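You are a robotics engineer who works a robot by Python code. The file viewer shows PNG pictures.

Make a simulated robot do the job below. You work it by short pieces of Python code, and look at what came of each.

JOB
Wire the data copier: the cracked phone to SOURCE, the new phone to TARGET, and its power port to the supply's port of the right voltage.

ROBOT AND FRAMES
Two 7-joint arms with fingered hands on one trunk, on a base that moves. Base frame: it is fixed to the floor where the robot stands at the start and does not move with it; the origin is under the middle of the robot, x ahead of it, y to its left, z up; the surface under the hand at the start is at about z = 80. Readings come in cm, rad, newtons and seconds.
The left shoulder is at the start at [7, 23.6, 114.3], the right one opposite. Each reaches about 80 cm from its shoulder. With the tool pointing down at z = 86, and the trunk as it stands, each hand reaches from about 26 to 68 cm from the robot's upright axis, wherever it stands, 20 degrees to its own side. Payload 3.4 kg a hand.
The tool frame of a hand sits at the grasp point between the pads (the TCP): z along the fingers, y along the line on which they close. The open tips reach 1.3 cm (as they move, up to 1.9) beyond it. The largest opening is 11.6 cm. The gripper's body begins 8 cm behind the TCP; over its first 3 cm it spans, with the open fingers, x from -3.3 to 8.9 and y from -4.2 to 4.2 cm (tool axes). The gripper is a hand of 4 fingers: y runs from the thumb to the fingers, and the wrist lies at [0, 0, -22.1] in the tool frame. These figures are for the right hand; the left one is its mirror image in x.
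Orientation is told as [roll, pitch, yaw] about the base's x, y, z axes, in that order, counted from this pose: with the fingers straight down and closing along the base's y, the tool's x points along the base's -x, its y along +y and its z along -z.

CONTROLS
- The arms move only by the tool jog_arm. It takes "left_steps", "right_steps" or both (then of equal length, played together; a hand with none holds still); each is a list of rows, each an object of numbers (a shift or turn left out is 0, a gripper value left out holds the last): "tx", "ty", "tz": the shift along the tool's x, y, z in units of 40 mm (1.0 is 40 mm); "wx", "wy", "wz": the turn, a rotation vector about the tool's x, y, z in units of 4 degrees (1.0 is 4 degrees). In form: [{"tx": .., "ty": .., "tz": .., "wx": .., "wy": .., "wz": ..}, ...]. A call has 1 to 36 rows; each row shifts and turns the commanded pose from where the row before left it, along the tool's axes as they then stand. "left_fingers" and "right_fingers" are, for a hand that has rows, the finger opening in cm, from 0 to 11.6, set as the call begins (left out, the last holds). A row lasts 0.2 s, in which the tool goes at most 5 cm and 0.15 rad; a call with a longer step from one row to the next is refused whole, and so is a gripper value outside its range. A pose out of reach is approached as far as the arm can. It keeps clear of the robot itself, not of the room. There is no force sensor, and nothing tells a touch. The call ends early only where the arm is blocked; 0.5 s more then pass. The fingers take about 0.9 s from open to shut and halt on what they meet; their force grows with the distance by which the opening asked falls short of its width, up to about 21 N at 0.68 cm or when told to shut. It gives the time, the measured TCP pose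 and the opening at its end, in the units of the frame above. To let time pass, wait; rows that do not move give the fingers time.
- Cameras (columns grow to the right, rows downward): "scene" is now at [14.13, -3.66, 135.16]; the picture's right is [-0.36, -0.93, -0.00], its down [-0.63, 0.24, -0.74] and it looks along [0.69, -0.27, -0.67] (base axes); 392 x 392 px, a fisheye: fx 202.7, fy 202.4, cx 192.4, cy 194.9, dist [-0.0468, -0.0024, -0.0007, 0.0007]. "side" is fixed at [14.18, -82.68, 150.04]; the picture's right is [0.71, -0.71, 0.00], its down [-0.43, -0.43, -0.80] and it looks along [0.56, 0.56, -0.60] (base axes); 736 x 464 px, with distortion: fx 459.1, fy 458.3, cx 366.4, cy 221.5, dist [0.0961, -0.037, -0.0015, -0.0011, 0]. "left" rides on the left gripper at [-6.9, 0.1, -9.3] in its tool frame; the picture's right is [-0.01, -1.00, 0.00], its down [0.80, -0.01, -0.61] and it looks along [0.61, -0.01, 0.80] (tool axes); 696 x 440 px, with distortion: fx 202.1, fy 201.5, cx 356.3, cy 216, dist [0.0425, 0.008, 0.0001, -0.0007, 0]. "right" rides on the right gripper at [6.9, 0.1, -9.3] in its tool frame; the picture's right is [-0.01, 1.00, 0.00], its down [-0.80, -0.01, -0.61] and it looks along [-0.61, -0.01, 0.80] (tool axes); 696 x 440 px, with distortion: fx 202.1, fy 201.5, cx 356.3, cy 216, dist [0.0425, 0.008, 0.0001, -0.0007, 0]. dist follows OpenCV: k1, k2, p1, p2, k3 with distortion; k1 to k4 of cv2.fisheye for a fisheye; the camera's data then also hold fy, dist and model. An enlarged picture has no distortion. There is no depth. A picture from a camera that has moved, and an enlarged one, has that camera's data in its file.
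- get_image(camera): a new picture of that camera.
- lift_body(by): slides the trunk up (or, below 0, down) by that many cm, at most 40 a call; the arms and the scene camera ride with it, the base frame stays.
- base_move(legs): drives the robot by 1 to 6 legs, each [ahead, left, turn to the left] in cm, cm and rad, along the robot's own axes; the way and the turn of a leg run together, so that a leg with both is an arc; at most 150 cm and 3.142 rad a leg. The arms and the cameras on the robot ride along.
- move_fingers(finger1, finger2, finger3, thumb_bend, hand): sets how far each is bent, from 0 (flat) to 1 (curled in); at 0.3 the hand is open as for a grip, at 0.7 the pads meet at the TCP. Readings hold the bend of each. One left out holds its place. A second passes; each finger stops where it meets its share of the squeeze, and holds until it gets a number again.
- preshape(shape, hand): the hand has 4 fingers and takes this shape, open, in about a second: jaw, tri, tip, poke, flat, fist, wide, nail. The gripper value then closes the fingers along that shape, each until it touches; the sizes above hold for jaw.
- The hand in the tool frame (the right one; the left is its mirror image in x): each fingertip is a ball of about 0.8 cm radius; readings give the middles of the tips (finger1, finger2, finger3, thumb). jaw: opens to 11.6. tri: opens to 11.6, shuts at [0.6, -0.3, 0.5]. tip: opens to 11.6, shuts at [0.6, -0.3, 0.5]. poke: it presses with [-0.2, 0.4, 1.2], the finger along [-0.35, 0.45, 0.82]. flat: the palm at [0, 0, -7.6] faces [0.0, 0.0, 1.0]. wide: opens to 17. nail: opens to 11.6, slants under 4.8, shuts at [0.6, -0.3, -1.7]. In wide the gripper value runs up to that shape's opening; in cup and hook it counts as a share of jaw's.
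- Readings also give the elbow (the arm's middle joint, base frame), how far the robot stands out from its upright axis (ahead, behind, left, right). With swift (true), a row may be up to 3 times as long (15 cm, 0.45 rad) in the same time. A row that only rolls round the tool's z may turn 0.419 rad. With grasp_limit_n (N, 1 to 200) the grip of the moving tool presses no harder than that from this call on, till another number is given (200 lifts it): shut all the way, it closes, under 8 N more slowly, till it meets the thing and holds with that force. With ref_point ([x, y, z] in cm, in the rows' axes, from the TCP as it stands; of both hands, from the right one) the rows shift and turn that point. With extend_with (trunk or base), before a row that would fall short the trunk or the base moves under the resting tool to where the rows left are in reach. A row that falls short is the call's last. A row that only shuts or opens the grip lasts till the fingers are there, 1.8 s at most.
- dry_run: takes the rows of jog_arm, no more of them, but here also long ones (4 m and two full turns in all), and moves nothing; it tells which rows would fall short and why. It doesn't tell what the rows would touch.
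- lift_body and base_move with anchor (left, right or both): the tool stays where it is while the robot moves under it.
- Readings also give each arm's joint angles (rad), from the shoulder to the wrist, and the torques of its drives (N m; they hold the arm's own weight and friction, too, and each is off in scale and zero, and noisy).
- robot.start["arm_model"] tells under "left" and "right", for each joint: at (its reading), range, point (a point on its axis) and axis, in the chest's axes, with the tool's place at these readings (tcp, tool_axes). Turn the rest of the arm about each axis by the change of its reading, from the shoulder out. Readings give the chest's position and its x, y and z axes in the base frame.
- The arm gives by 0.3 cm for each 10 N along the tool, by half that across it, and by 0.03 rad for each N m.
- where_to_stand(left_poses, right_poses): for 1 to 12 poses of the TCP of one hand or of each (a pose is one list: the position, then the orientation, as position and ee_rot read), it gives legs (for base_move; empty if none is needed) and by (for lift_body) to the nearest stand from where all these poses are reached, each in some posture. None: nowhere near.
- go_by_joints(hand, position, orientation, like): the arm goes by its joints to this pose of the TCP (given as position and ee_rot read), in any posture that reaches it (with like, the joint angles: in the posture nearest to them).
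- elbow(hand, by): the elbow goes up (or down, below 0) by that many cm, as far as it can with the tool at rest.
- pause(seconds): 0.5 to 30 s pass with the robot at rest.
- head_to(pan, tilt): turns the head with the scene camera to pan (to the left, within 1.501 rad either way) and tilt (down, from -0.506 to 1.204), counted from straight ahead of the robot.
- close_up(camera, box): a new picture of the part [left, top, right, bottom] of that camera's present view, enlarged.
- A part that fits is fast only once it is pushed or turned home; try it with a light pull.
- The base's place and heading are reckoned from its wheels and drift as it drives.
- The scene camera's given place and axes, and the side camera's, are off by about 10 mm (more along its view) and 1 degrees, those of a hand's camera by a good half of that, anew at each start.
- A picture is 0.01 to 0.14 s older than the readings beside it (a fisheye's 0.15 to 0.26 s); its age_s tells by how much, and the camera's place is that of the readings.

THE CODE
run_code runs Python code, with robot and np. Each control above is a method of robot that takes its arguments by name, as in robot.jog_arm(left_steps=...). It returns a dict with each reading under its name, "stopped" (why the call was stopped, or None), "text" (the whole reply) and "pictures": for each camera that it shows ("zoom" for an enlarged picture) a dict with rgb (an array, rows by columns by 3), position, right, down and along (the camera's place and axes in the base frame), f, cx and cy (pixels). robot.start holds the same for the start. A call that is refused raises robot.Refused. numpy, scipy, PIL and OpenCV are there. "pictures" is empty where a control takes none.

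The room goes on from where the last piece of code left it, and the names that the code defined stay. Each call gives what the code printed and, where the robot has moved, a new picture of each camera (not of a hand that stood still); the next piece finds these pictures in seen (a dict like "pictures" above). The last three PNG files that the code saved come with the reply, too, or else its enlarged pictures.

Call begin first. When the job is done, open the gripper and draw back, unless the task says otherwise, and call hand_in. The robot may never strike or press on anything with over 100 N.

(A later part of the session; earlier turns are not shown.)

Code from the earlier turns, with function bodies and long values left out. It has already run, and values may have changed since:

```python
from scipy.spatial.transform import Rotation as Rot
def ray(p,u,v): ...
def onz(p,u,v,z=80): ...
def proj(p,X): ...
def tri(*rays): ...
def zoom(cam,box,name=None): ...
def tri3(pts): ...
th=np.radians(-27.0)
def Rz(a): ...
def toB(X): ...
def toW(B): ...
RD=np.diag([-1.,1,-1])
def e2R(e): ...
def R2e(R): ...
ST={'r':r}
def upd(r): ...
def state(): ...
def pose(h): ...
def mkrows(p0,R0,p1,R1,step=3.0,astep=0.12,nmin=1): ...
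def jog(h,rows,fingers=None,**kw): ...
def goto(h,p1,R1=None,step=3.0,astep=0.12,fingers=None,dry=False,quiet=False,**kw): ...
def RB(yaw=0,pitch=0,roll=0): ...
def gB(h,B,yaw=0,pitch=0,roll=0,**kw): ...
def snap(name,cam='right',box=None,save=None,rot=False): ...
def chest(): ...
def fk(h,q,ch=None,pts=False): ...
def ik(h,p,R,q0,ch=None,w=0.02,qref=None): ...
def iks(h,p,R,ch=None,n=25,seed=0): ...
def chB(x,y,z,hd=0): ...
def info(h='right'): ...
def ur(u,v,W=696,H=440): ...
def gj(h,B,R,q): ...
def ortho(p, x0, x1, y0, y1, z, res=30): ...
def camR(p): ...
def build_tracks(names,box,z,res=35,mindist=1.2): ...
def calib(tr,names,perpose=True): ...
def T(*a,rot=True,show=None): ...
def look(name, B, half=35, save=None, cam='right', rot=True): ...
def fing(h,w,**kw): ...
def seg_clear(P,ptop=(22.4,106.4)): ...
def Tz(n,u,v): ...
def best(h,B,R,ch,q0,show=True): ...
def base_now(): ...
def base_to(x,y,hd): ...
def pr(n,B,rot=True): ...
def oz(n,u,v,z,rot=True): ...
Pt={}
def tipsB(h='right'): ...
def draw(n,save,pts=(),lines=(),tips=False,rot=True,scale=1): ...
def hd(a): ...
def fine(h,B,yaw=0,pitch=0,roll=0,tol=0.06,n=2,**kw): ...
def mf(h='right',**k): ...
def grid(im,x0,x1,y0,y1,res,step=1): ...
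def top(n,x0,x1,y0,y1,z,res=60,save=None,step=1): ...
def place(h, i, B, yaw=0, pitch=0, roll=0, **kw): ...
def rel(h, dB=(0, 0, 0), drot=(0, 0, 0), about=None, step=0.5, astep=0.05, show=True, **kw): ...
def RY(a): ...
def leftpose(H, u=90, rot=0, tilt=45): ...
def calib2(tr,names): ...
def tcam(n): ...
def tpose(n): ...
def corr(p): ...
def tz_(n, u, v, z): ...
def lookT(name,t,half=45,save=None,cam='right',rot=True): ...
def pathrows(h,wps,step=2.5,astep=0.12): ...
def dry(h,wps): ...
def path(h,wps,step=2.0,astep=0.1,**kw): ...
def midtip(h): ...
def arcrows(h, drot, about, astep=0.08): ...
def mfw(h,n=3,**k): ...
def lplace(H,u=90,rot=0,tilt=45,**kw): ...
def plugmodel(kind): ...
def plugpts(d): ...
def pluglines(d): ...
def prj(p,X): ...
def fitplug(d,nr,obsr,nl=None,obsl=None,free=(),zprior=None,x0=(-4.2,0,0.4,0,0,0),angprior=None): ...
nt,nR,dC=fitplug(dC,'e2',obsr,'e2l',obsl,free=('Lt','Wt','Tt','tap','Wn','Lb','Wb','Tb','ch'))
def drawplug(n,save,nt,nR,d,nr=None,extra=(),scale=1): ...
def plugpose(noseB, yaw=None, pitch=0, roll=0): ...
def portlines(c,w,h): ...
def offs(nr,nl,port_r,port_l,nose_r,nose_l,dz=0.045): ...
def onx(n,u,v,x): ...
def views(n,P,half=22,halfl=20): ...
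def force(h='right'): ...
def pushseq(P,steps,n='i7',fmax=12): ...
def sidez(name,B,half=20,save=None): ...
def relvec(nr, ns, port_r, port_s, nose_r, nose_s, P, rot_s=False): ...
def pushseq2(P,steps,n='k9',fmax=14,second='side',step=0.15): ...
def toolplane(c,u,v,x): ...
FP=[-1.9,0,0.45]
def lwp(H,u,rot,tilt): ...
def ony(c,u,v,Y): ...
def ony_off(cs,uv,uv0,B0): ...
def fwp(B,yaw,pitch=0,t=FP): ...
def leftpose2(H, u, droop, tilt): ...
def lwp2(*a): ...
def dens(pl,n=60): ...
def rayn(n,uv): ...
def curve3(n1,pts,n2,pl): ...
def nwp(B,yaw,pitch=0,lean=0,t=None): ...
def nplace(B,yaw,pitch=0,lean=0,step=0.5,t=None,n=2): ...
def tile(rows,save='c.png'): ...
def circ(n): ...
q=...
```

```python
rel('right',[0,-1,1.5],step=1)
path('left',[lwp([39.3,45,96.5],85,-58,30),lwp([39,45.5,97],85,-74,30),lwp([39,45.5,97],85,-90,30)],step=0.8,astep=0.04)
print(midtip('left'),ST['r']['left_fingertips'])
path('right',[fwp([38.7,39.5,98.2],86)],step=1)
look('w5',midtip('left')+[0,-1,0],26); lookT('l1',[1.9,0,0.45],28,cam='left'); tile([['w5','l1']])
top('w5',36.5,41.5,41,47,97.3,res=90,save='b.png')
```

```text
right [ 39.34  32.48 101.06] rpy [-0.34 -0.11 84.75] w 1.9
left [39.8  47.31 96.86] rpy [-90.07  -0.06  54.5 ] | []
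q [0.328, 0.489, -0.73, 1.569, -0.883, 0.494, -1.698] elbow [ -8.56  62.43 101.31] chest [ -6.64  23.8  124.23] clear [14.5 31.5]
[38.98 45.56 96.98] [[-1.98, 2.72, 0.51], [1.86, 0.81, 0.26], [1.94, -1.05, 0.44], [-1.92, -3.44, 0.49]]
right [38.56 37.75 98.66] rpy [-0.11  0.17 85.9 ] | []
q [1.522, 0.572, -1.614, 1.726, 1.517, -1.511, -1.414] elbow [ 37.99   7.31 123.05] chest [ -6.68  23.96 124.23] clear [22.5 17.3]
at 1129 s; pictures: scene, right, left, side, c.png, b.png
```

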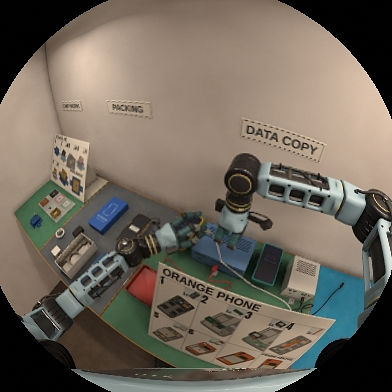

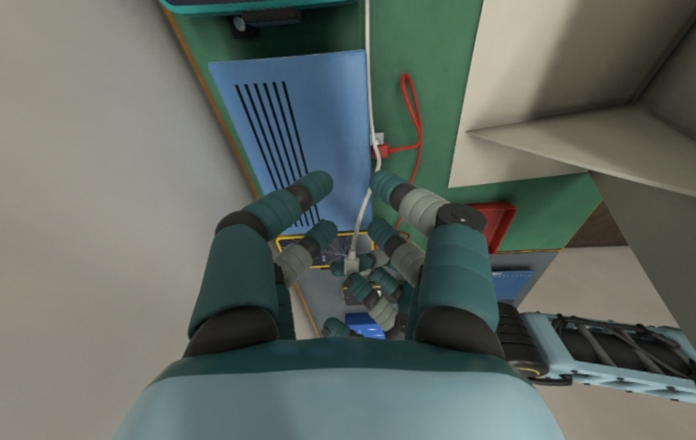

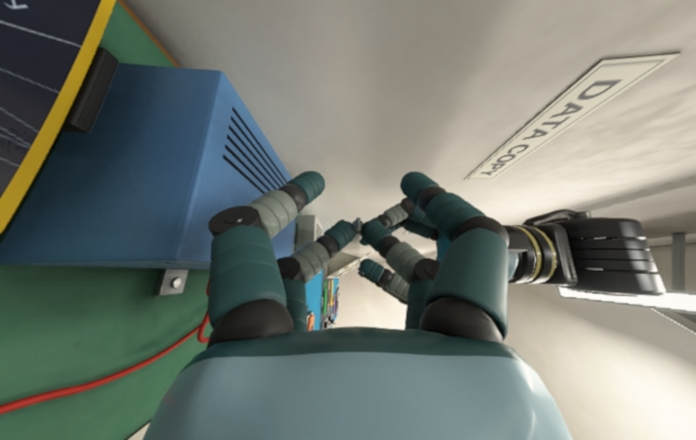

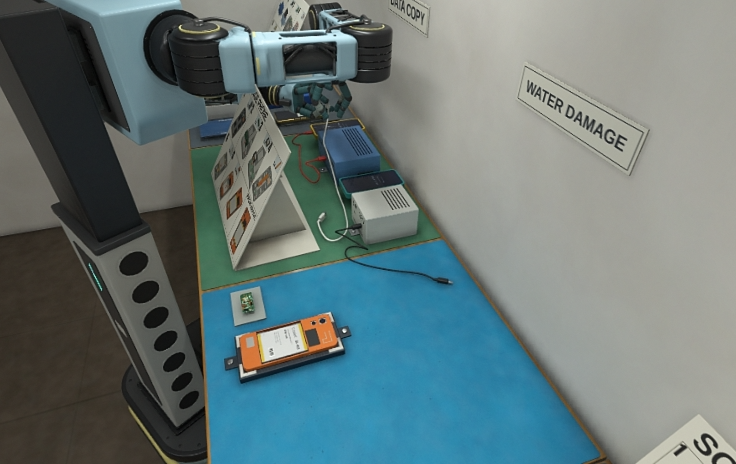

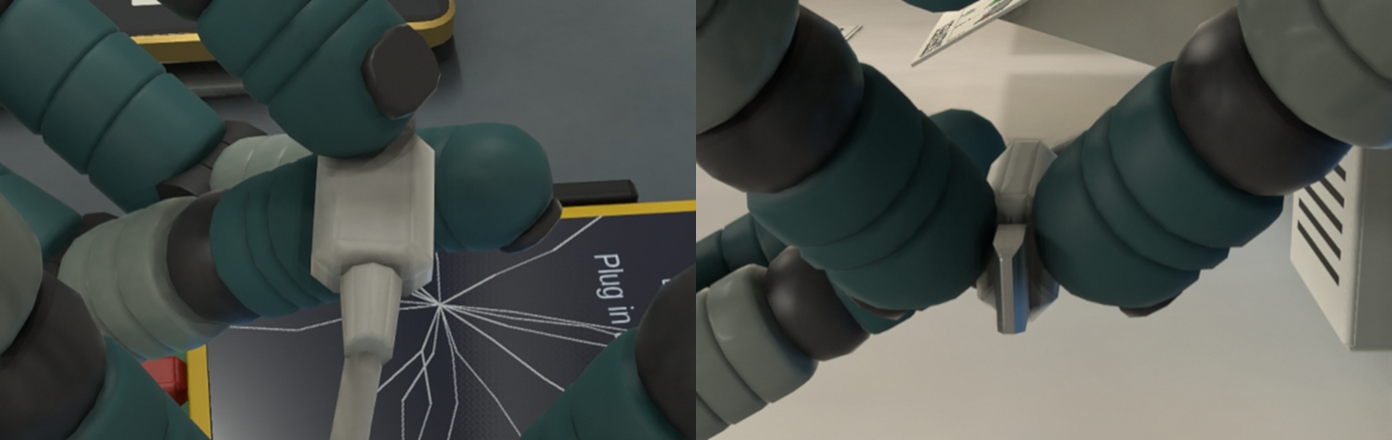

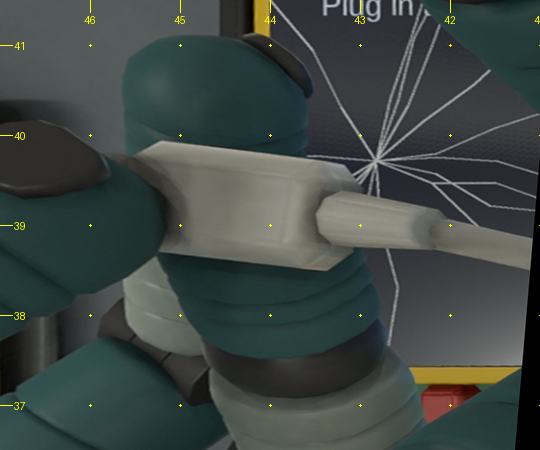

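```python
G=np.array([39.07,44.2,96.88]); u=84.5
place('right',FP,G-1.0*hd(u),u,-3,step=0.5)
lookT('w5',[-2.3,0,0.4],28); lookT('l1',[1.9,0,0.45],32,cam='left')
place('right',FP,G,u,-3,step=0.2)
lookT('w6',[-2.3,0,0.4],28); lookT('l2',[1.9,0,0.45],32,cam='left')
tile([['w5','l1'],['w6','l2']]); print(tipsB('left')[1:3],tipsB('right')[1:3])
```

```text
right at [38.71 41.39 97.29] err [-0.08  0.09  0.06] ang [ 0.03 -0.12  0.36] None
right at [38.62 42.29 97.32] err [-0.27  0.    0.09] ang [0.33 0.08 0.32] None
[[38.9  45.68 96.03]
 [39.   45.51 97.89]] [[37.   44.3  96.97]
 [40.64 44.09 96.9 ]]
at 1135 s; pictures: scene, right, side, c.png
```

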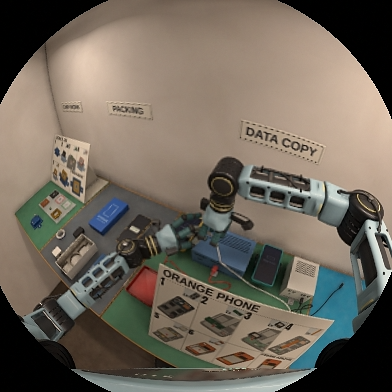

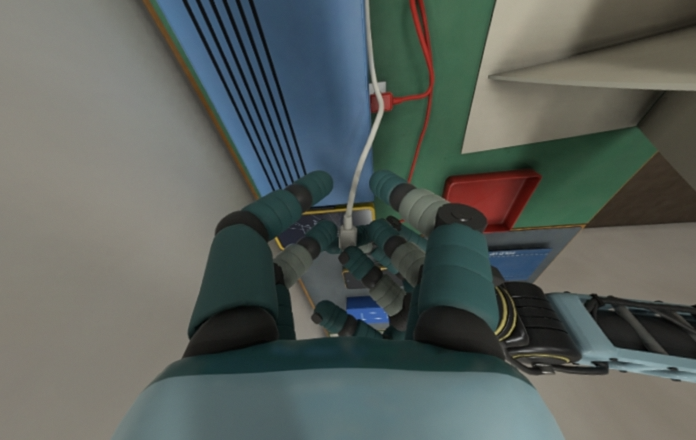

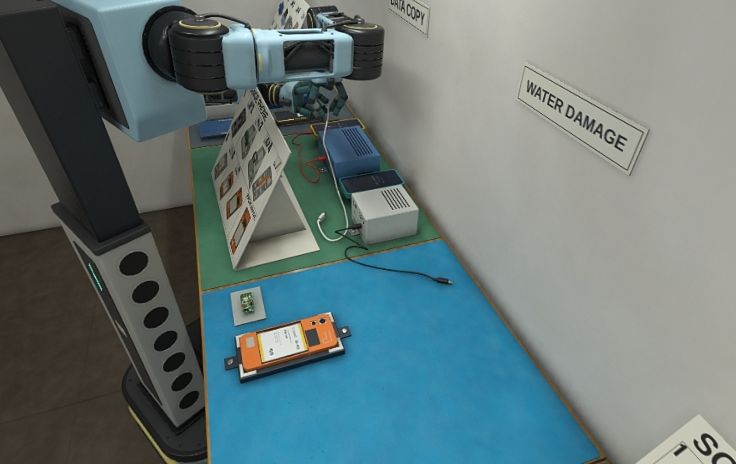

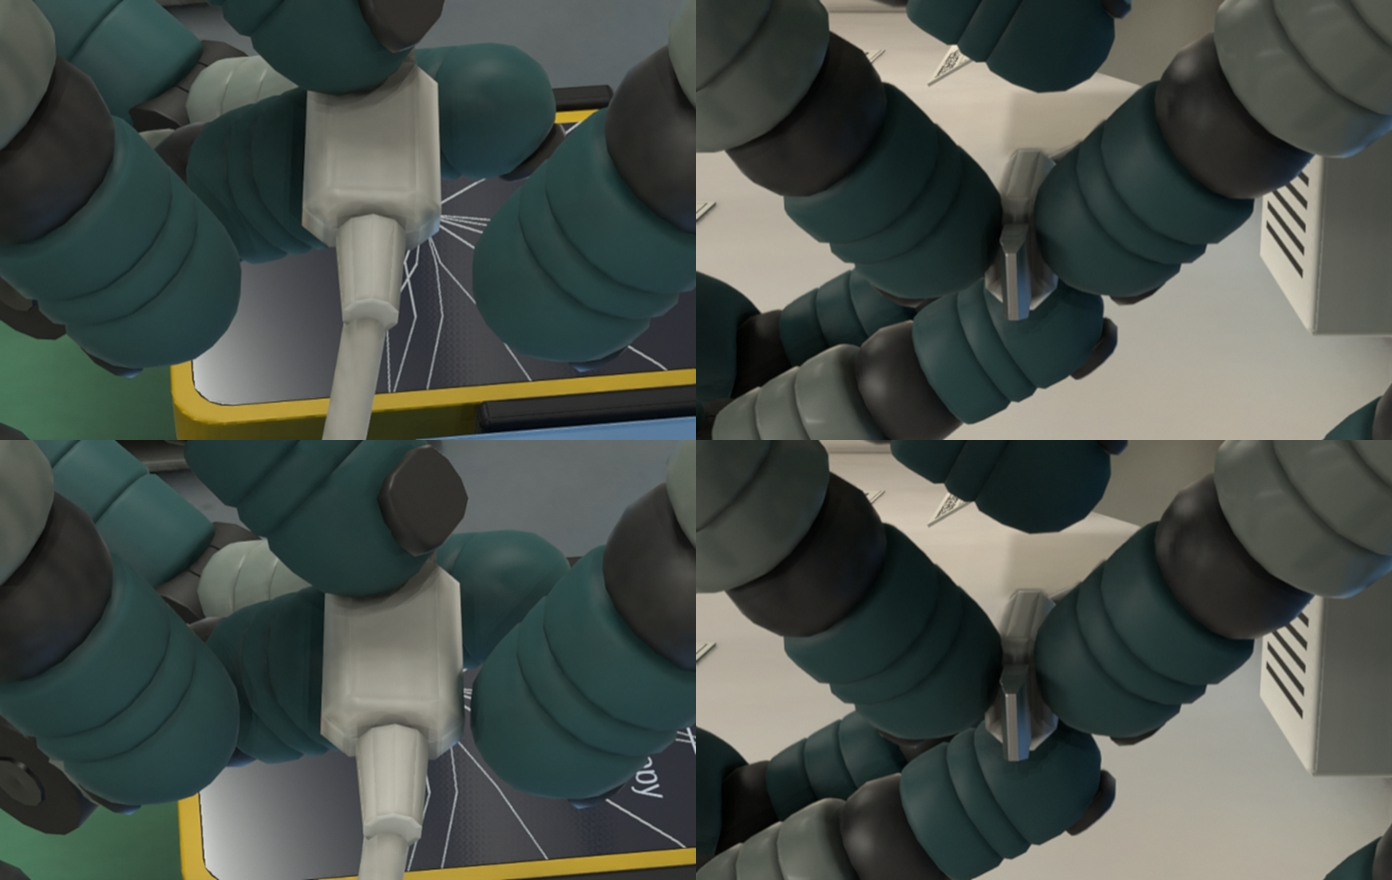

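```python
rel('right',0.3*hd(u-90),step=0.1); print(tipsB('right')[1:3])
lookT('w5',[-2.3,0,0.4],28); lookT('l1',[1.9,0,0.45],32,cam='left')
tile([['w5','l1']])
```

```text
right [38.93 42.32 97.3 ] rpy [ 0.11 -3.32 84.81] w 1.9
[[37.32 44.32 96.95]
 [40.95 44.12 96.88]]
at 1136 s; pictures: scene, side, c.png
```

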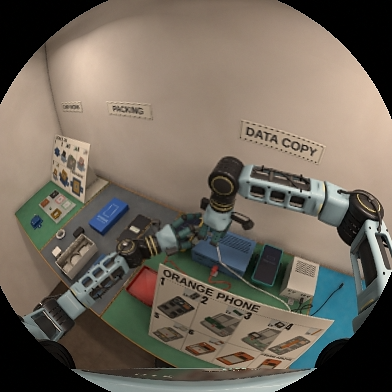

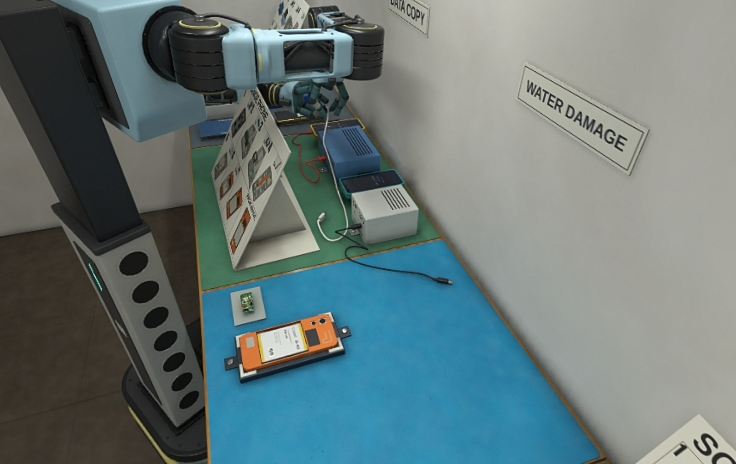

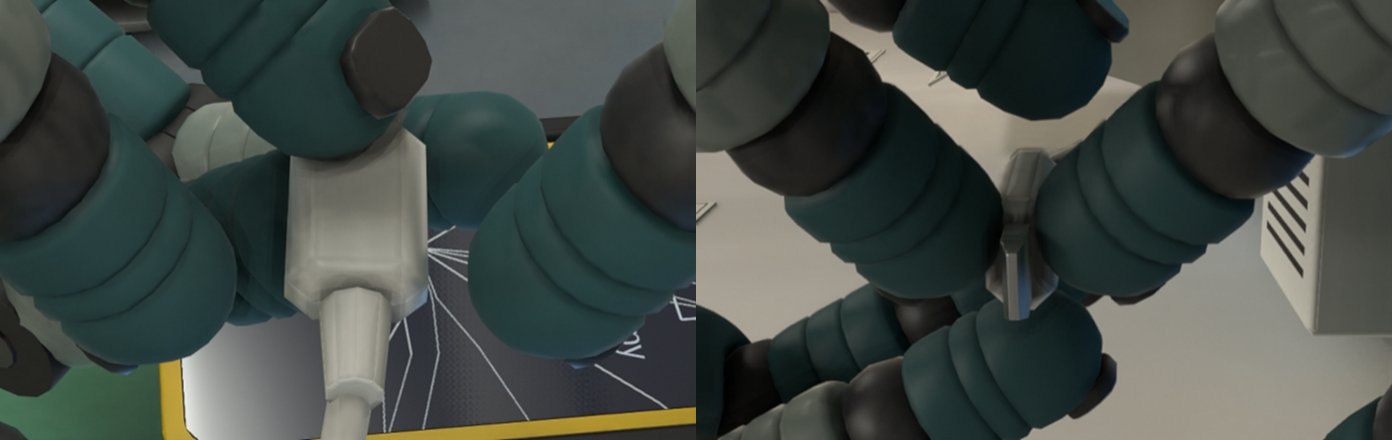

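```python
fing('right',0,grasp_limit_n=9)
lookT('w5',[-2.3,0,0.4],28); lookT('l1',[1.9,0,0.45],32,cam='left')
mfw('left',finger2=0.6,finger3=0.6); print(ST['r']['right_fingertips'])
lookT('w6',[-2.8,0,0.4],28); lookT('l2',[1.9,0,0.45],32,cam='left')
tile([['w5','l1'],['w6','l2']])
```

```text
tip w 0.0 bend [0.7, 0.68, 0.67, 0.7] tips [[1.9, 0.7, 0.36], [-1.91, 1.06, 0.55], [-1.89, -1.26, 0.44], [1.89, -0.36, 0.39]]
[0.57, 0.6, 0.6, 0.52] [[-1.98, 2.72, 0.51], [1.95, 2.24, 0.29], [1.91, -2.22, 0.34], [-1.92, -3.44, 0.49]]
[[1.9, 0.7, 0.36], [-1.91, 1.06, 0.55], [-1.89, -1.26, 0.44], [1.89, -0.36, 0.39]]
at 1140 s; pictures: scene, right, side, c.png
```

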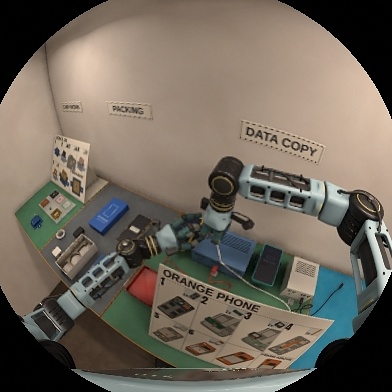

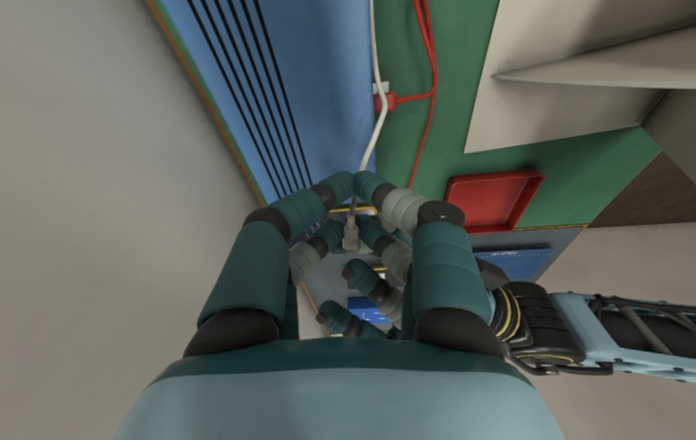

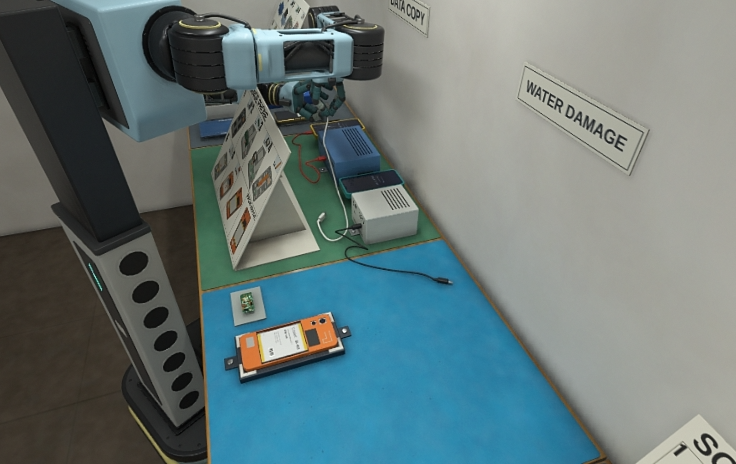

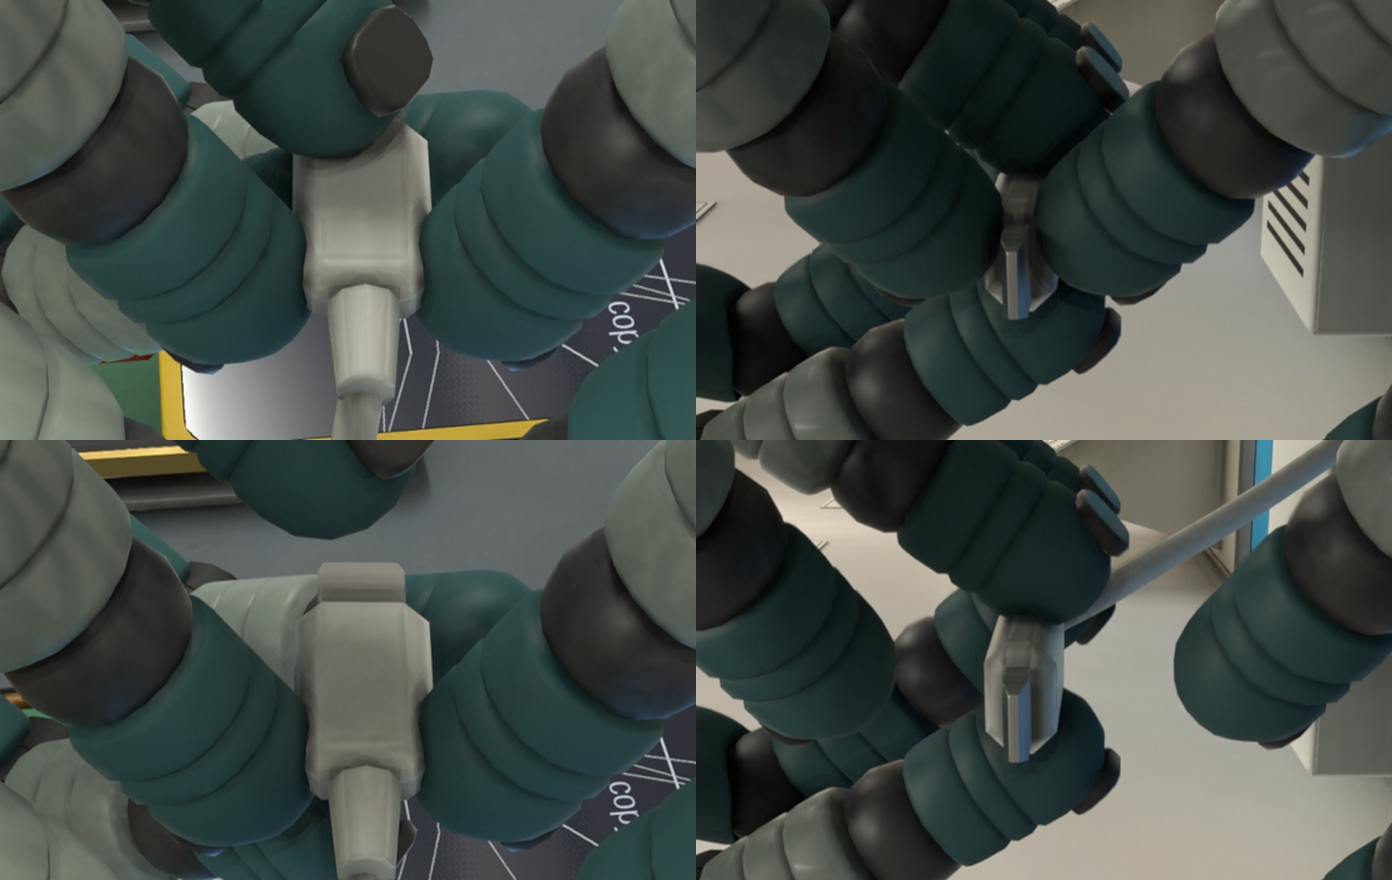

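```python
rel('left',[-0.5,4,0],step=0.7); mfw('left',finger1=0.42,finger2=0.42,finger3=0.42,thumb_bend=0.42)
path('right',[fwp([38.5,40,97],60),fwp([37.5,37,96.5],25),fwp([37,36,96.5],0)],step=0.8,astep=0.06)
print(ST['r']['right_fingertips'])
p,R=pose('right'); c=toB(p+R@[-3,0,0.4])
lookT('f1',[-3.2,0,0.3],20); look('f2',c,12,cam='left')
tile([['f1','f2']])
snap('s',cam='side',box=[280,110,440,270],save='b.png')
```

```text
left [39.14 51.32 96.98] rpy [-90.07   0.06  54.39] w 4.66
[0.42, 0.42, 0.42, 0.43] [[-1.94, 4.75, 0.5], [1.91, 4.84, 0.53], [1.83, -4.85, 0.43], [-1.93, -4.84, 0.48]]
right [35.12 35.92 96.92] rpy [-0.11  0.29  0.3 ] | []
q [1.44, 0.63, -1.599, 1.881, 1.442, -1.503, 0.183] elbow [ 38.     5.32 121.37] chest [ -6.64  23.95 124.65] clear [18.9 16.8]
[[1.9, 0.7, 0.36], [-1.91, 1.06, 0.55], [-1.89, -1.26, 0.44], [1.89, -0.36, 0.39]]
at 1149 s; pictures: scene, right, left, side, c.png, b.png
```

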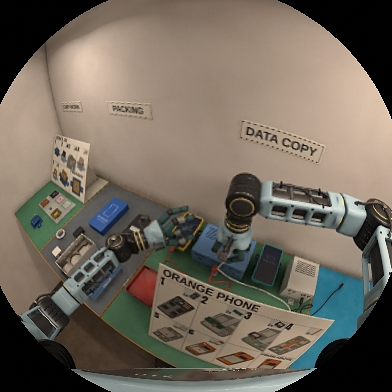

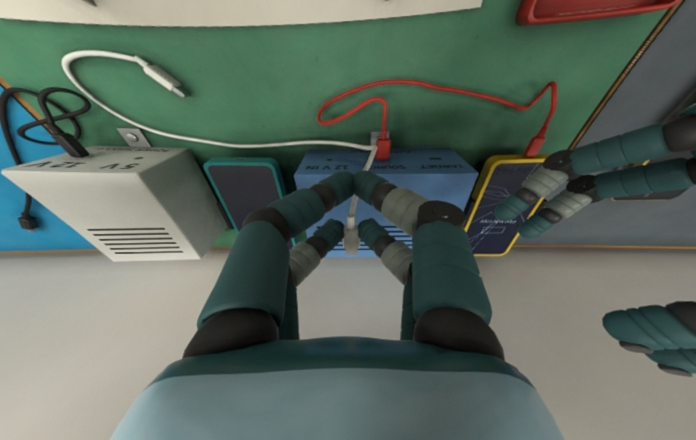

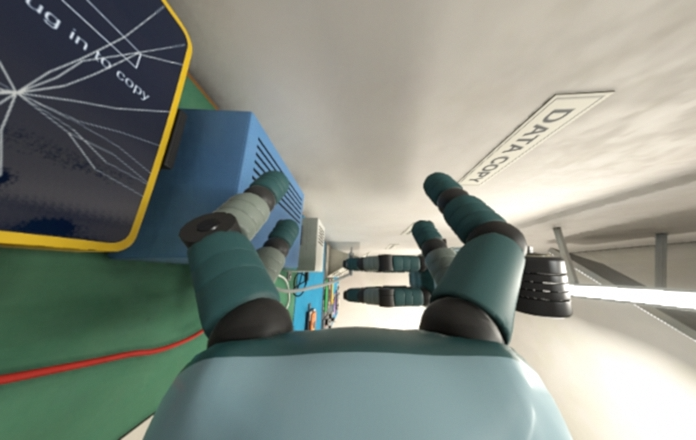

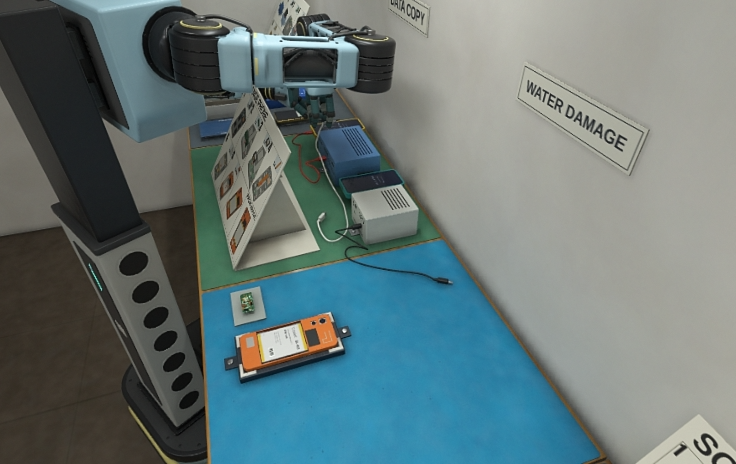

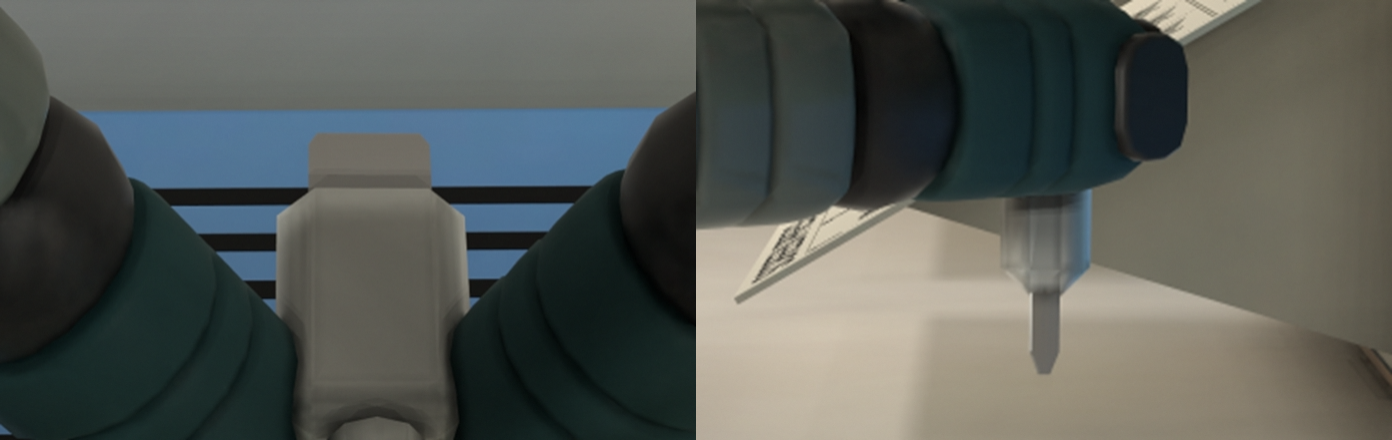

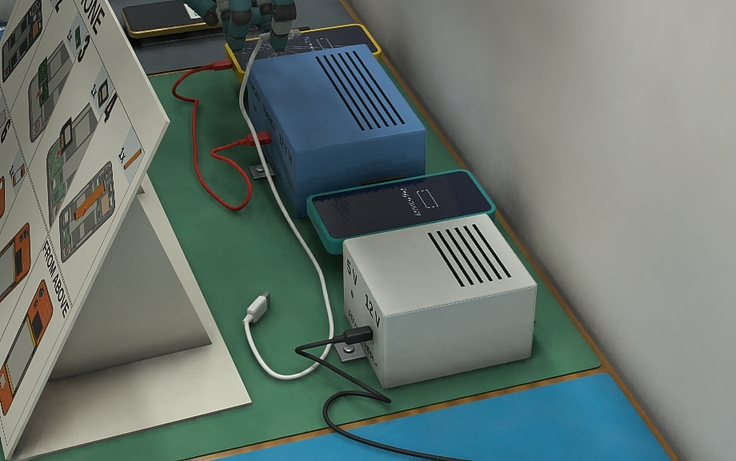

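```python
nt,nR,_=fitplug(dC,'f1',dict(noseTL=(316,134),noseTR=(423,134),tapTL=(309,148),tapTR=(430,148),bfTL=(315,188),bfTR=(428,188),brTL=(319,385),brTR=(432,385)),
 'f2',dict(noseTL=(343,373),noseBL=(355,373),tapTL=(335,349),tapBL=(364,349),rootTL=(335,293),rootBL=(364,293),bfTL=(306,265),bfBL=(395,262)))
P=Pt['teal'].copy(); P[2]=83.9
p,R=plugpose(P+[-1.5,0,0]); print(toB(p),np.degrees(Rot.from_matrix(Rz(th).T@R@RD).as_euler('xyz')))
wps=[(np.array([32.5,31,94.5]),R),(np.array([31.3,25,90]),R),(toB(p)+[0,0,1.5],R),(toB(p),R)]
dry('right',wps)
q=ST['r']['right_joint angles']
for w in wps:
    q,e=ik('right',toW(w[0]),w[1],q); PP=fk('right',q,pts=True)[2]; print(np.round(q,2),round(e,2),seg_clear(PP))
```

```text
nose in tool [-4.1  -0.13  0.36] +- [0.04 0.   0.04] rpy [ 0.07 -0.69 -0.68] +- [0.43 0.22 0.13] off [0.13 0.03 0.02] {} rms 1.86
[31.29 22.79 84.31] [-0.06  0.69  0.98]
every row is in reach
[ 1.39  0.8  -1.65  2.09  1.37 -1.45  0.22] 0.0 [15.4 16.4]
[ 1.31  1.   -1.74  2.23  1.22 -1.35  0.2 ] 0.0 [11.6 16.3]
[ 1.23  1.04 -1.81  2.2   1.11 -1.25  0.17] 0.0 [10.1 15.9]
[ 1.2   1.02 -1.83  2.17  1.08 -1.22  0.17] 0.0 [10.  15.5]
at 1149 s; pictures: scene, side
```

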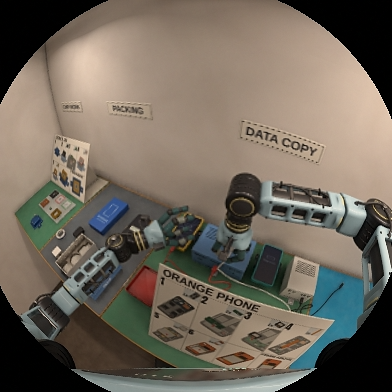

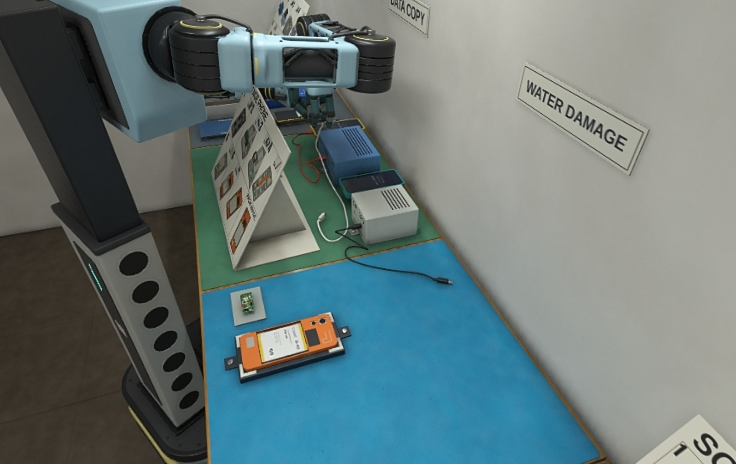

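```python
wps=[(np.array([34,30,93.5]),R),(np.array([32.6,24,89.5]),R),(np.array([31.3,22.8,87]),R)]
path('right',wps,step=0.8)
goto('right',p,R,step=0.5); goto('right',p,R,step=0.5)
print(ST['r']['right_fingertips'])
look('k1',P+[-0.7,0,0],22); sidez('k1s',P+[-1,0,0],12); look('k1l',P+[-0.7,0,0],10,cam='left')
snap('s',cam='side',box=[280,110,440,270])
tile([['k1','k1s'],['k1l','s']])
```

```text
right [31.23 22.83 87.09] rpy [0.06 0.29 0.53] | []
q [1.244, 1.049, -1.796, 2.239, 1.117, -1.286, 0.19] elbow [ 34.46  -6.07 119.19] chest [ -6.68  23.89 124.73] clear [ 9.9 16.1]
right at B [31.23 22.68 84.4 ] err [-0.11 -0.07  0.09] ang err 0.35 deg w 0.0
right at B [31.23 22.68 84.2 ] err [-0.11 -0.07 -0.11] ang err 0.35 deg w 0.0
[[1.9, 0.7, 0.36], [-1.91, 1.06, 0.55], [-1.89, -1.26, 0.44], [1.89, -0.36, 0.39]]
at 1156 s; pictures: scene, right, side, c.png
```

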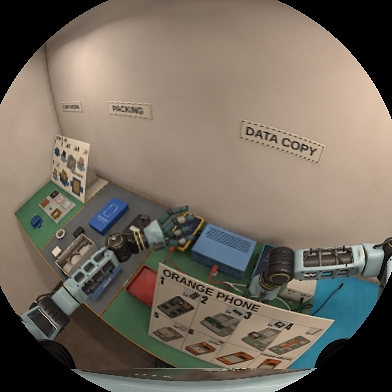

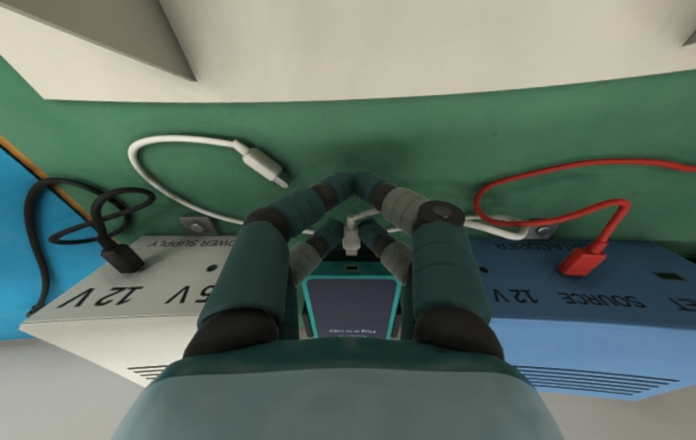

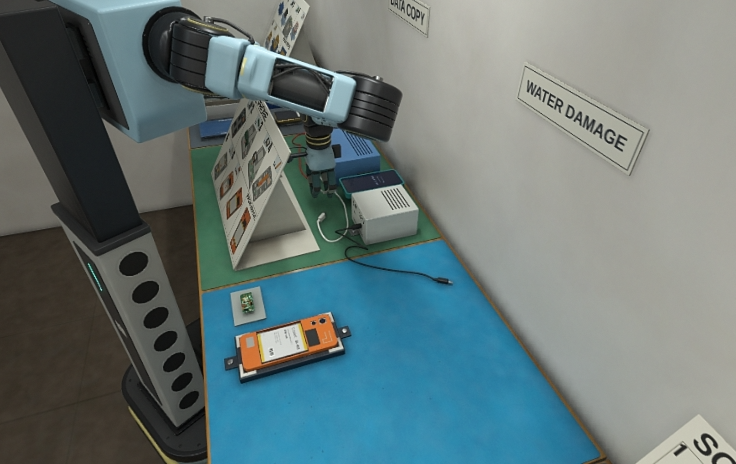

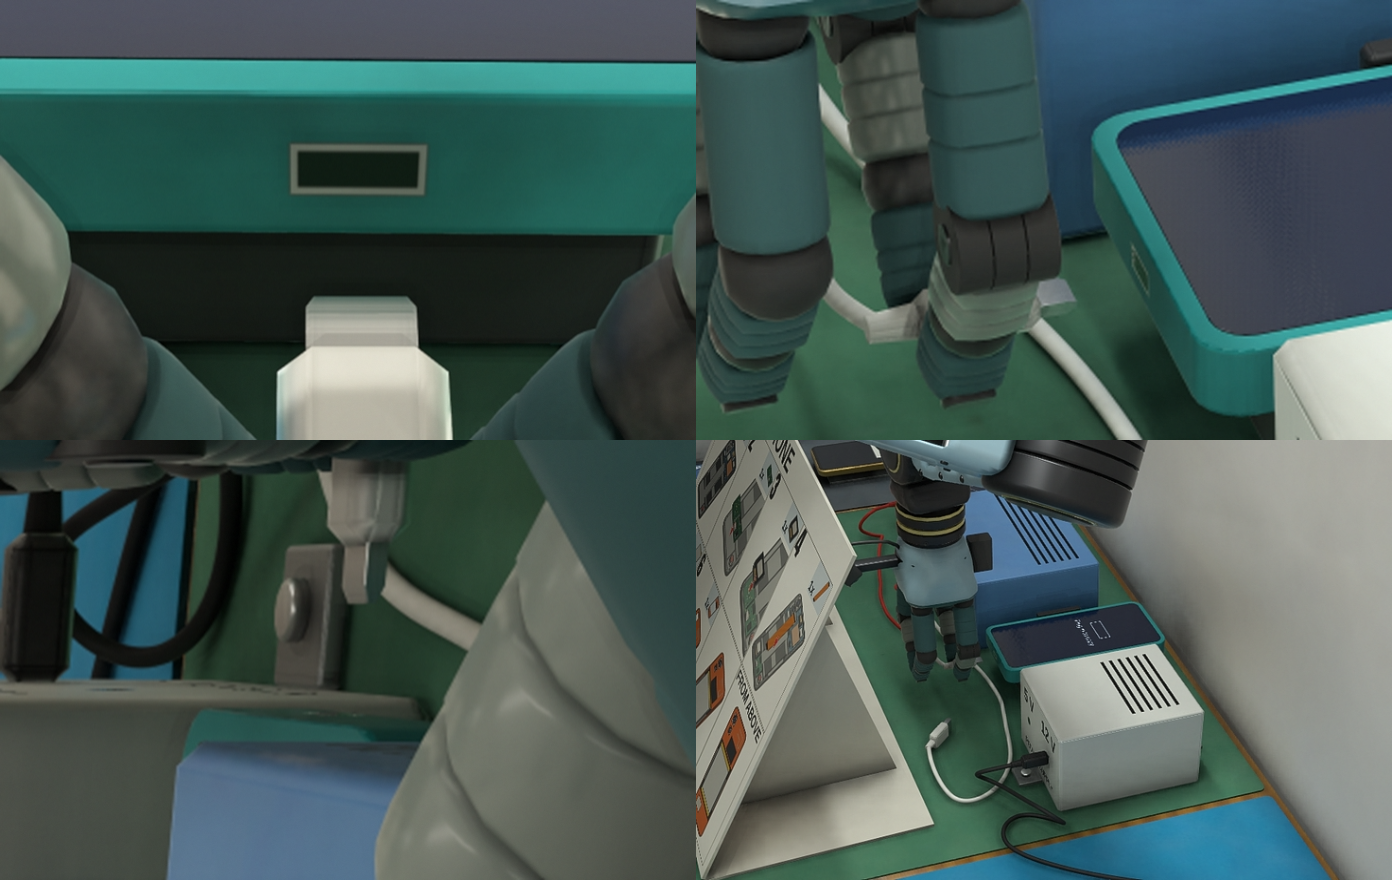

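```python
d=relvec('k1','k1s',(359,169),(470,283),(361,297),(397,304),P)
wps=[lwp([33,51,96],85,-90,30),lwp([30.5,51,93.5],85,-90,30)]
dry('left',wps); path('left',wps,step=1.5); mfw('left',finger1=0.36,finger2=0.36,finger3=0.36,thumb_bend=0.36)
look('k1l',P+[-0.7,0,0],7,cam='left'); look('k1',P+[-0.7,0,0],22)
tile([['k1','k1l']]); print(tipsB('left'))
```

```text
port - nose [1.28 0.01 0.17] [0.01 0.01]
every row is in reach
left [31.31 52.67 93.49] rpy [-89.95  -0.4   54.96] | []
q [0.033, 0.621, -0.501, 1.641, -0.756, 0.681, -1.894] elbow [-16.32  62.58 101.67] chest [ -6.74  23.91 124.73] clear [22.2 35.8]
[0.36, 0.36, 0.36, 0.35] [[-1.96, 5.76, 0.53], [1.9, 5.9, 0.52], [1.85, -5.6, 0.59], [-1.93, -5.74, 0.45]]
[[32.92 53.99 87.73]
 [30.69 50.84 87.57]
 [30.74 50.77 99.07]
 [32.8  53.94 99.23]]
at 1159 s; pictures: scene, left, side, c.png
```

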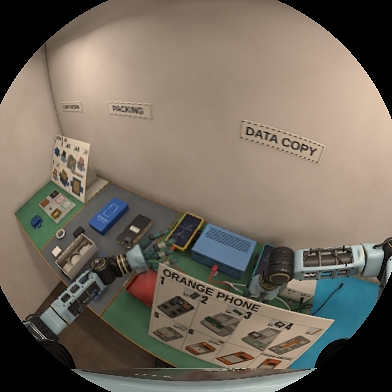

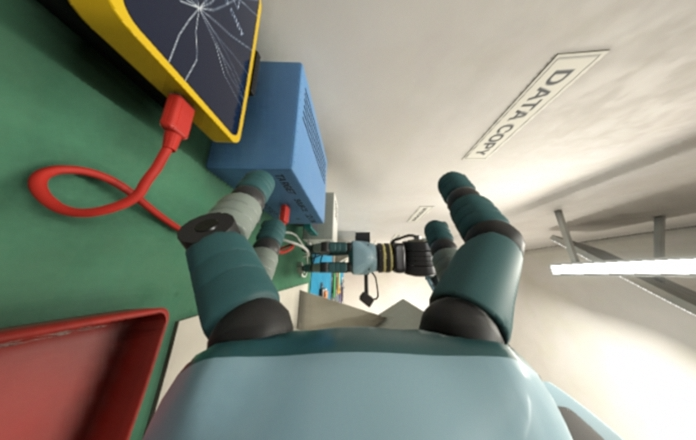

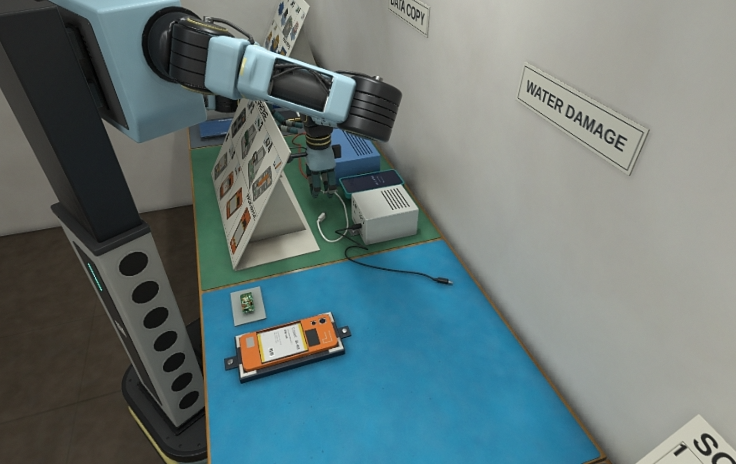

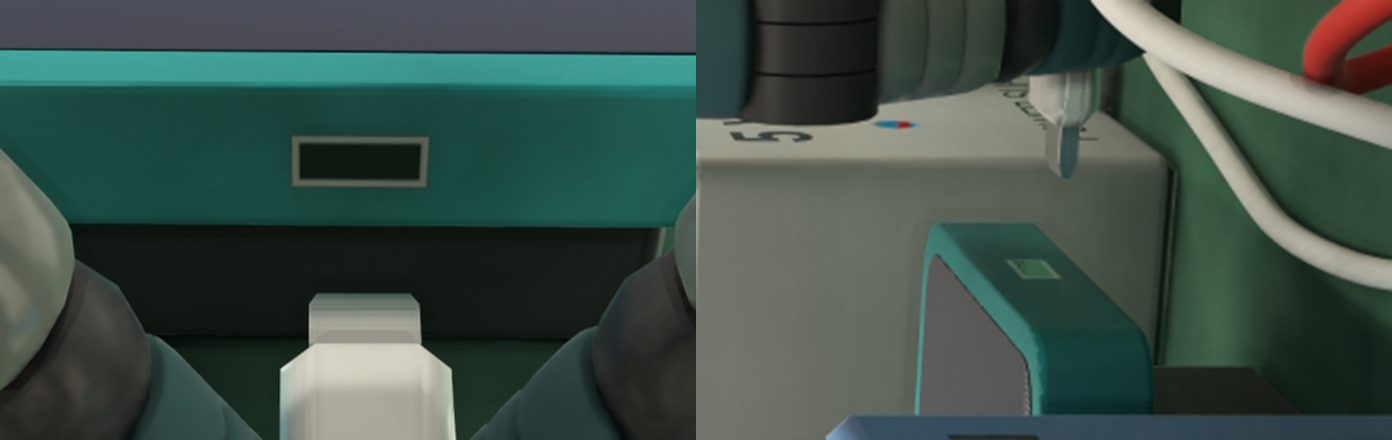

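```python
d=offs('k1','k1l',(360,161),(337,269),(364,293),(361,170))
rel('right',d-[0.35,0,0],step=0.2)
look('k1l',P+[-0.4,0,0],6,cam='left'); look('k1',P+[-0.4,0,0],16)
tile([['k1','k1l']]); print(force())
```

```text
port [36.85 22.63 83.95] [0.02 0.02]
nose top edge [35.55 22.6  83.73] [0. 0.]
port - nose [1.31 0.03 0.26]
right [32.27 22.7  84.53] rpy [-0.34  0.86  1.1 ] w 0.0
[-0.47 -0.57]
at 1161 s; pictures: scene, right, side, c.png
```

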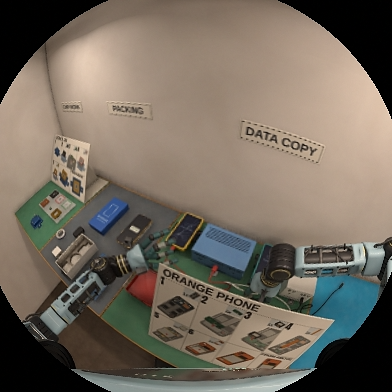

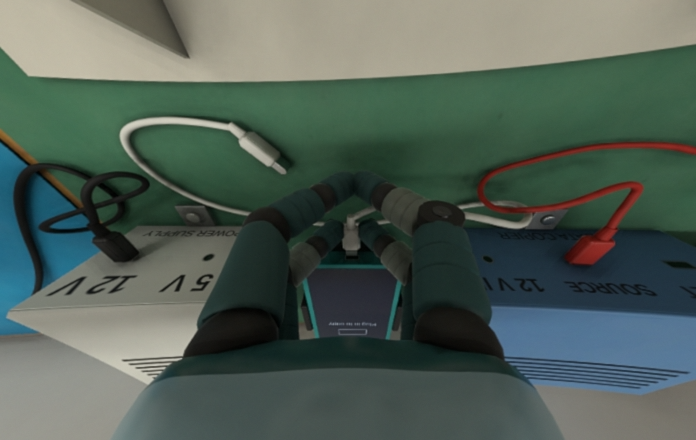

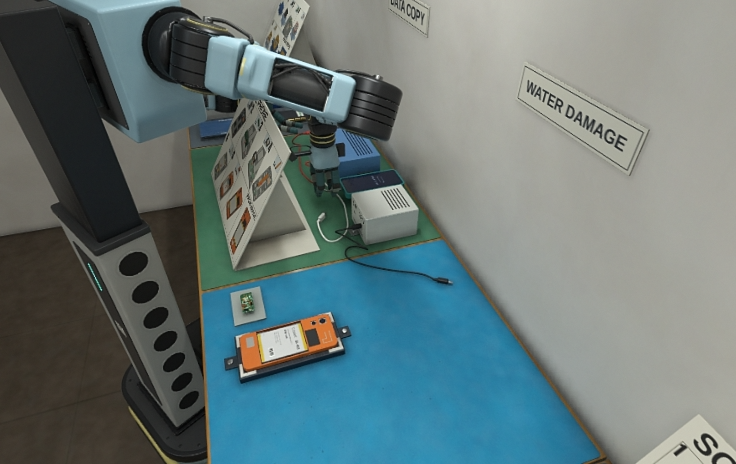

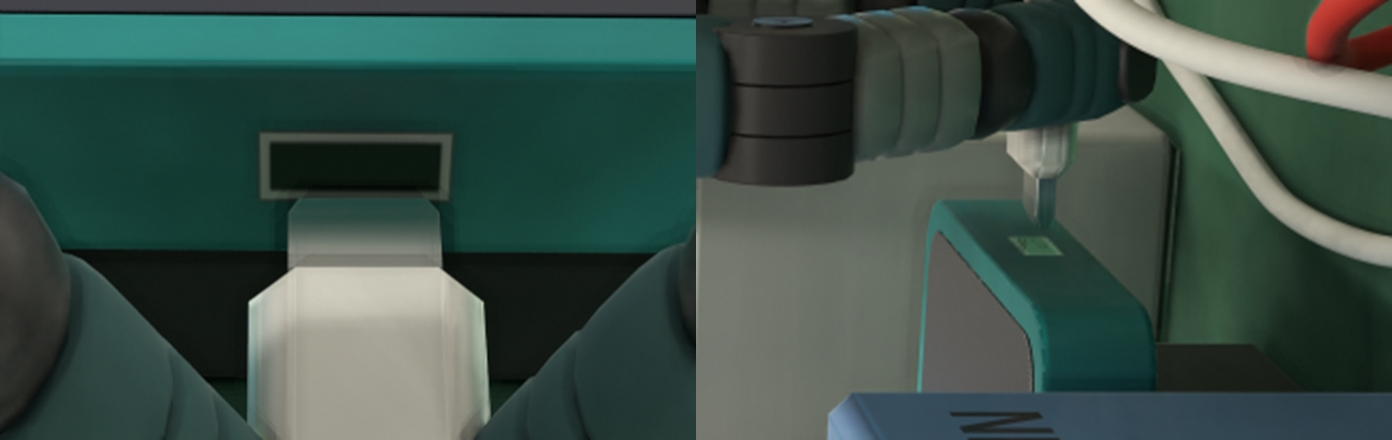

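```python
d=offs('k1','k1l',(356,166),(340,246),(364,198),(340,223))
rel('right',d+[-0.1,0,0],step=0.1)
look('k1l',P+[-0.4,0,0],6,cam='left'); look('k1',P+[-0.4,0,0],16); print(force())
tile([['k1','k1l']])
```

```text
port [36.85 22.68 83.96] [0. 0.]
nose top edge [36.56 22.64 83.98] [0.01 0.01]
port - nose [0.29 0.04 0.03]
right [32.38 22.76 84.47] rpy [-0.29  0.86  1.1 ] w 0.0
[-0.43 -0.74]
at 1162 s; pictures: scene, side, c.png
```

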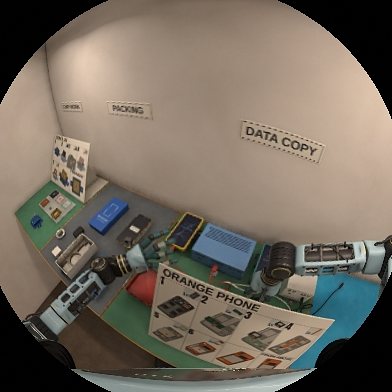

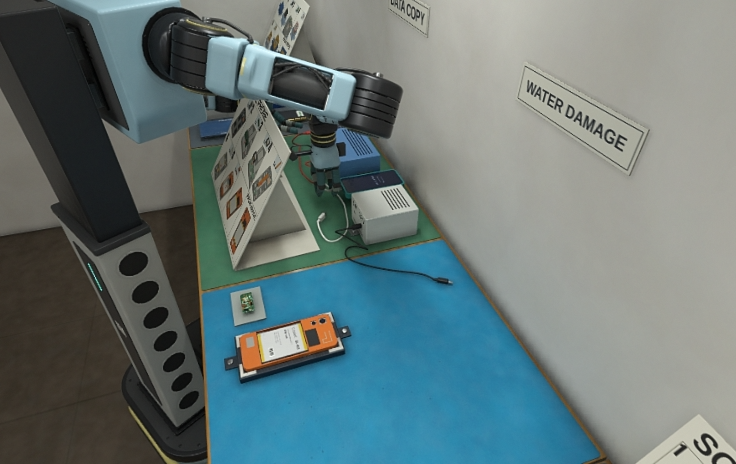

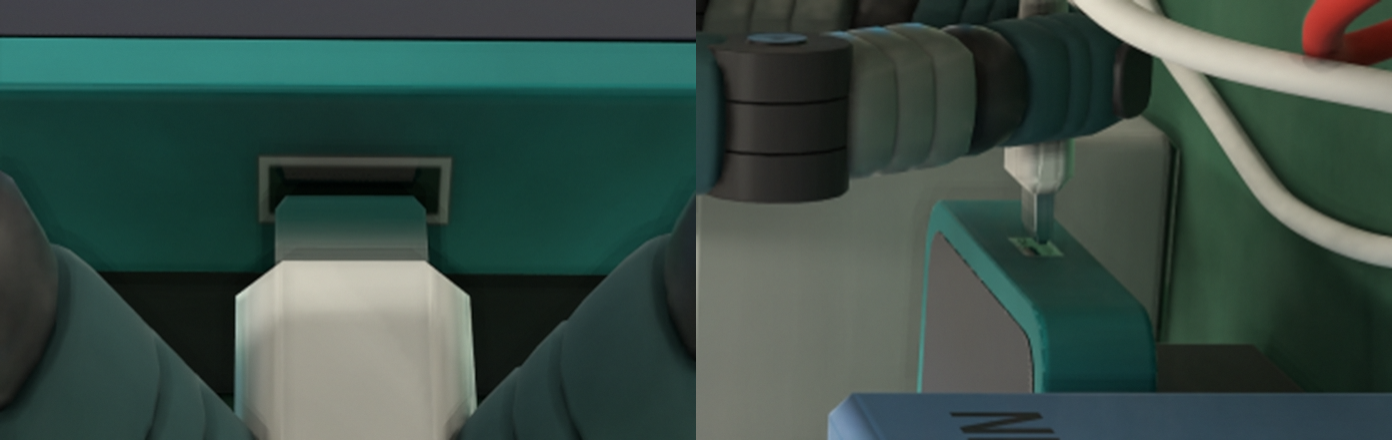

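```python
rel('right',[0.25,0,0],step=0.1); print(force())
fing('right',0,grasp_limit_n=200)
pushseq2(P,[[0.05,0,0],[0.35,0,0],[0.35,0,0]],second='left')
```

```text
right [32.61 22.94 84.51] rpy [-0.4   0.97  1.05] w 0.0
[ 1.25 -0.08]
tip w 0.0 bend [0.71, 0.69, 0.67, 0.7] tips [[1.9, 0.7, 0.36], [-1.88, 1.0, 0.43], [-1.9, -1.19, 0.47], [1.91, -0.37, 0.24]]
[0.05 0.   0.  ] tcp [32.63 22.97 84.52] F [ 1.84 -0.17] [[-1.88, 1.0, 0.43], [-1.9, -1.19, 0.47]]
[0.35 0.   0.  ] tcp [32.74 22.78 84.57] F [ 5.35 -0.65] [[-1.88, 1.0, 0.43], [-1.9, -1.19, 0.47]]
[0.35 0.   0.  ] tcp [33.03 22.97 84.36] F [9.69 0.51] [[-1.88, 1.0, 0.43], [-1.9, -1.19, 0.47]]
at 1166 s; pictures: scene, right, side, a.png
```

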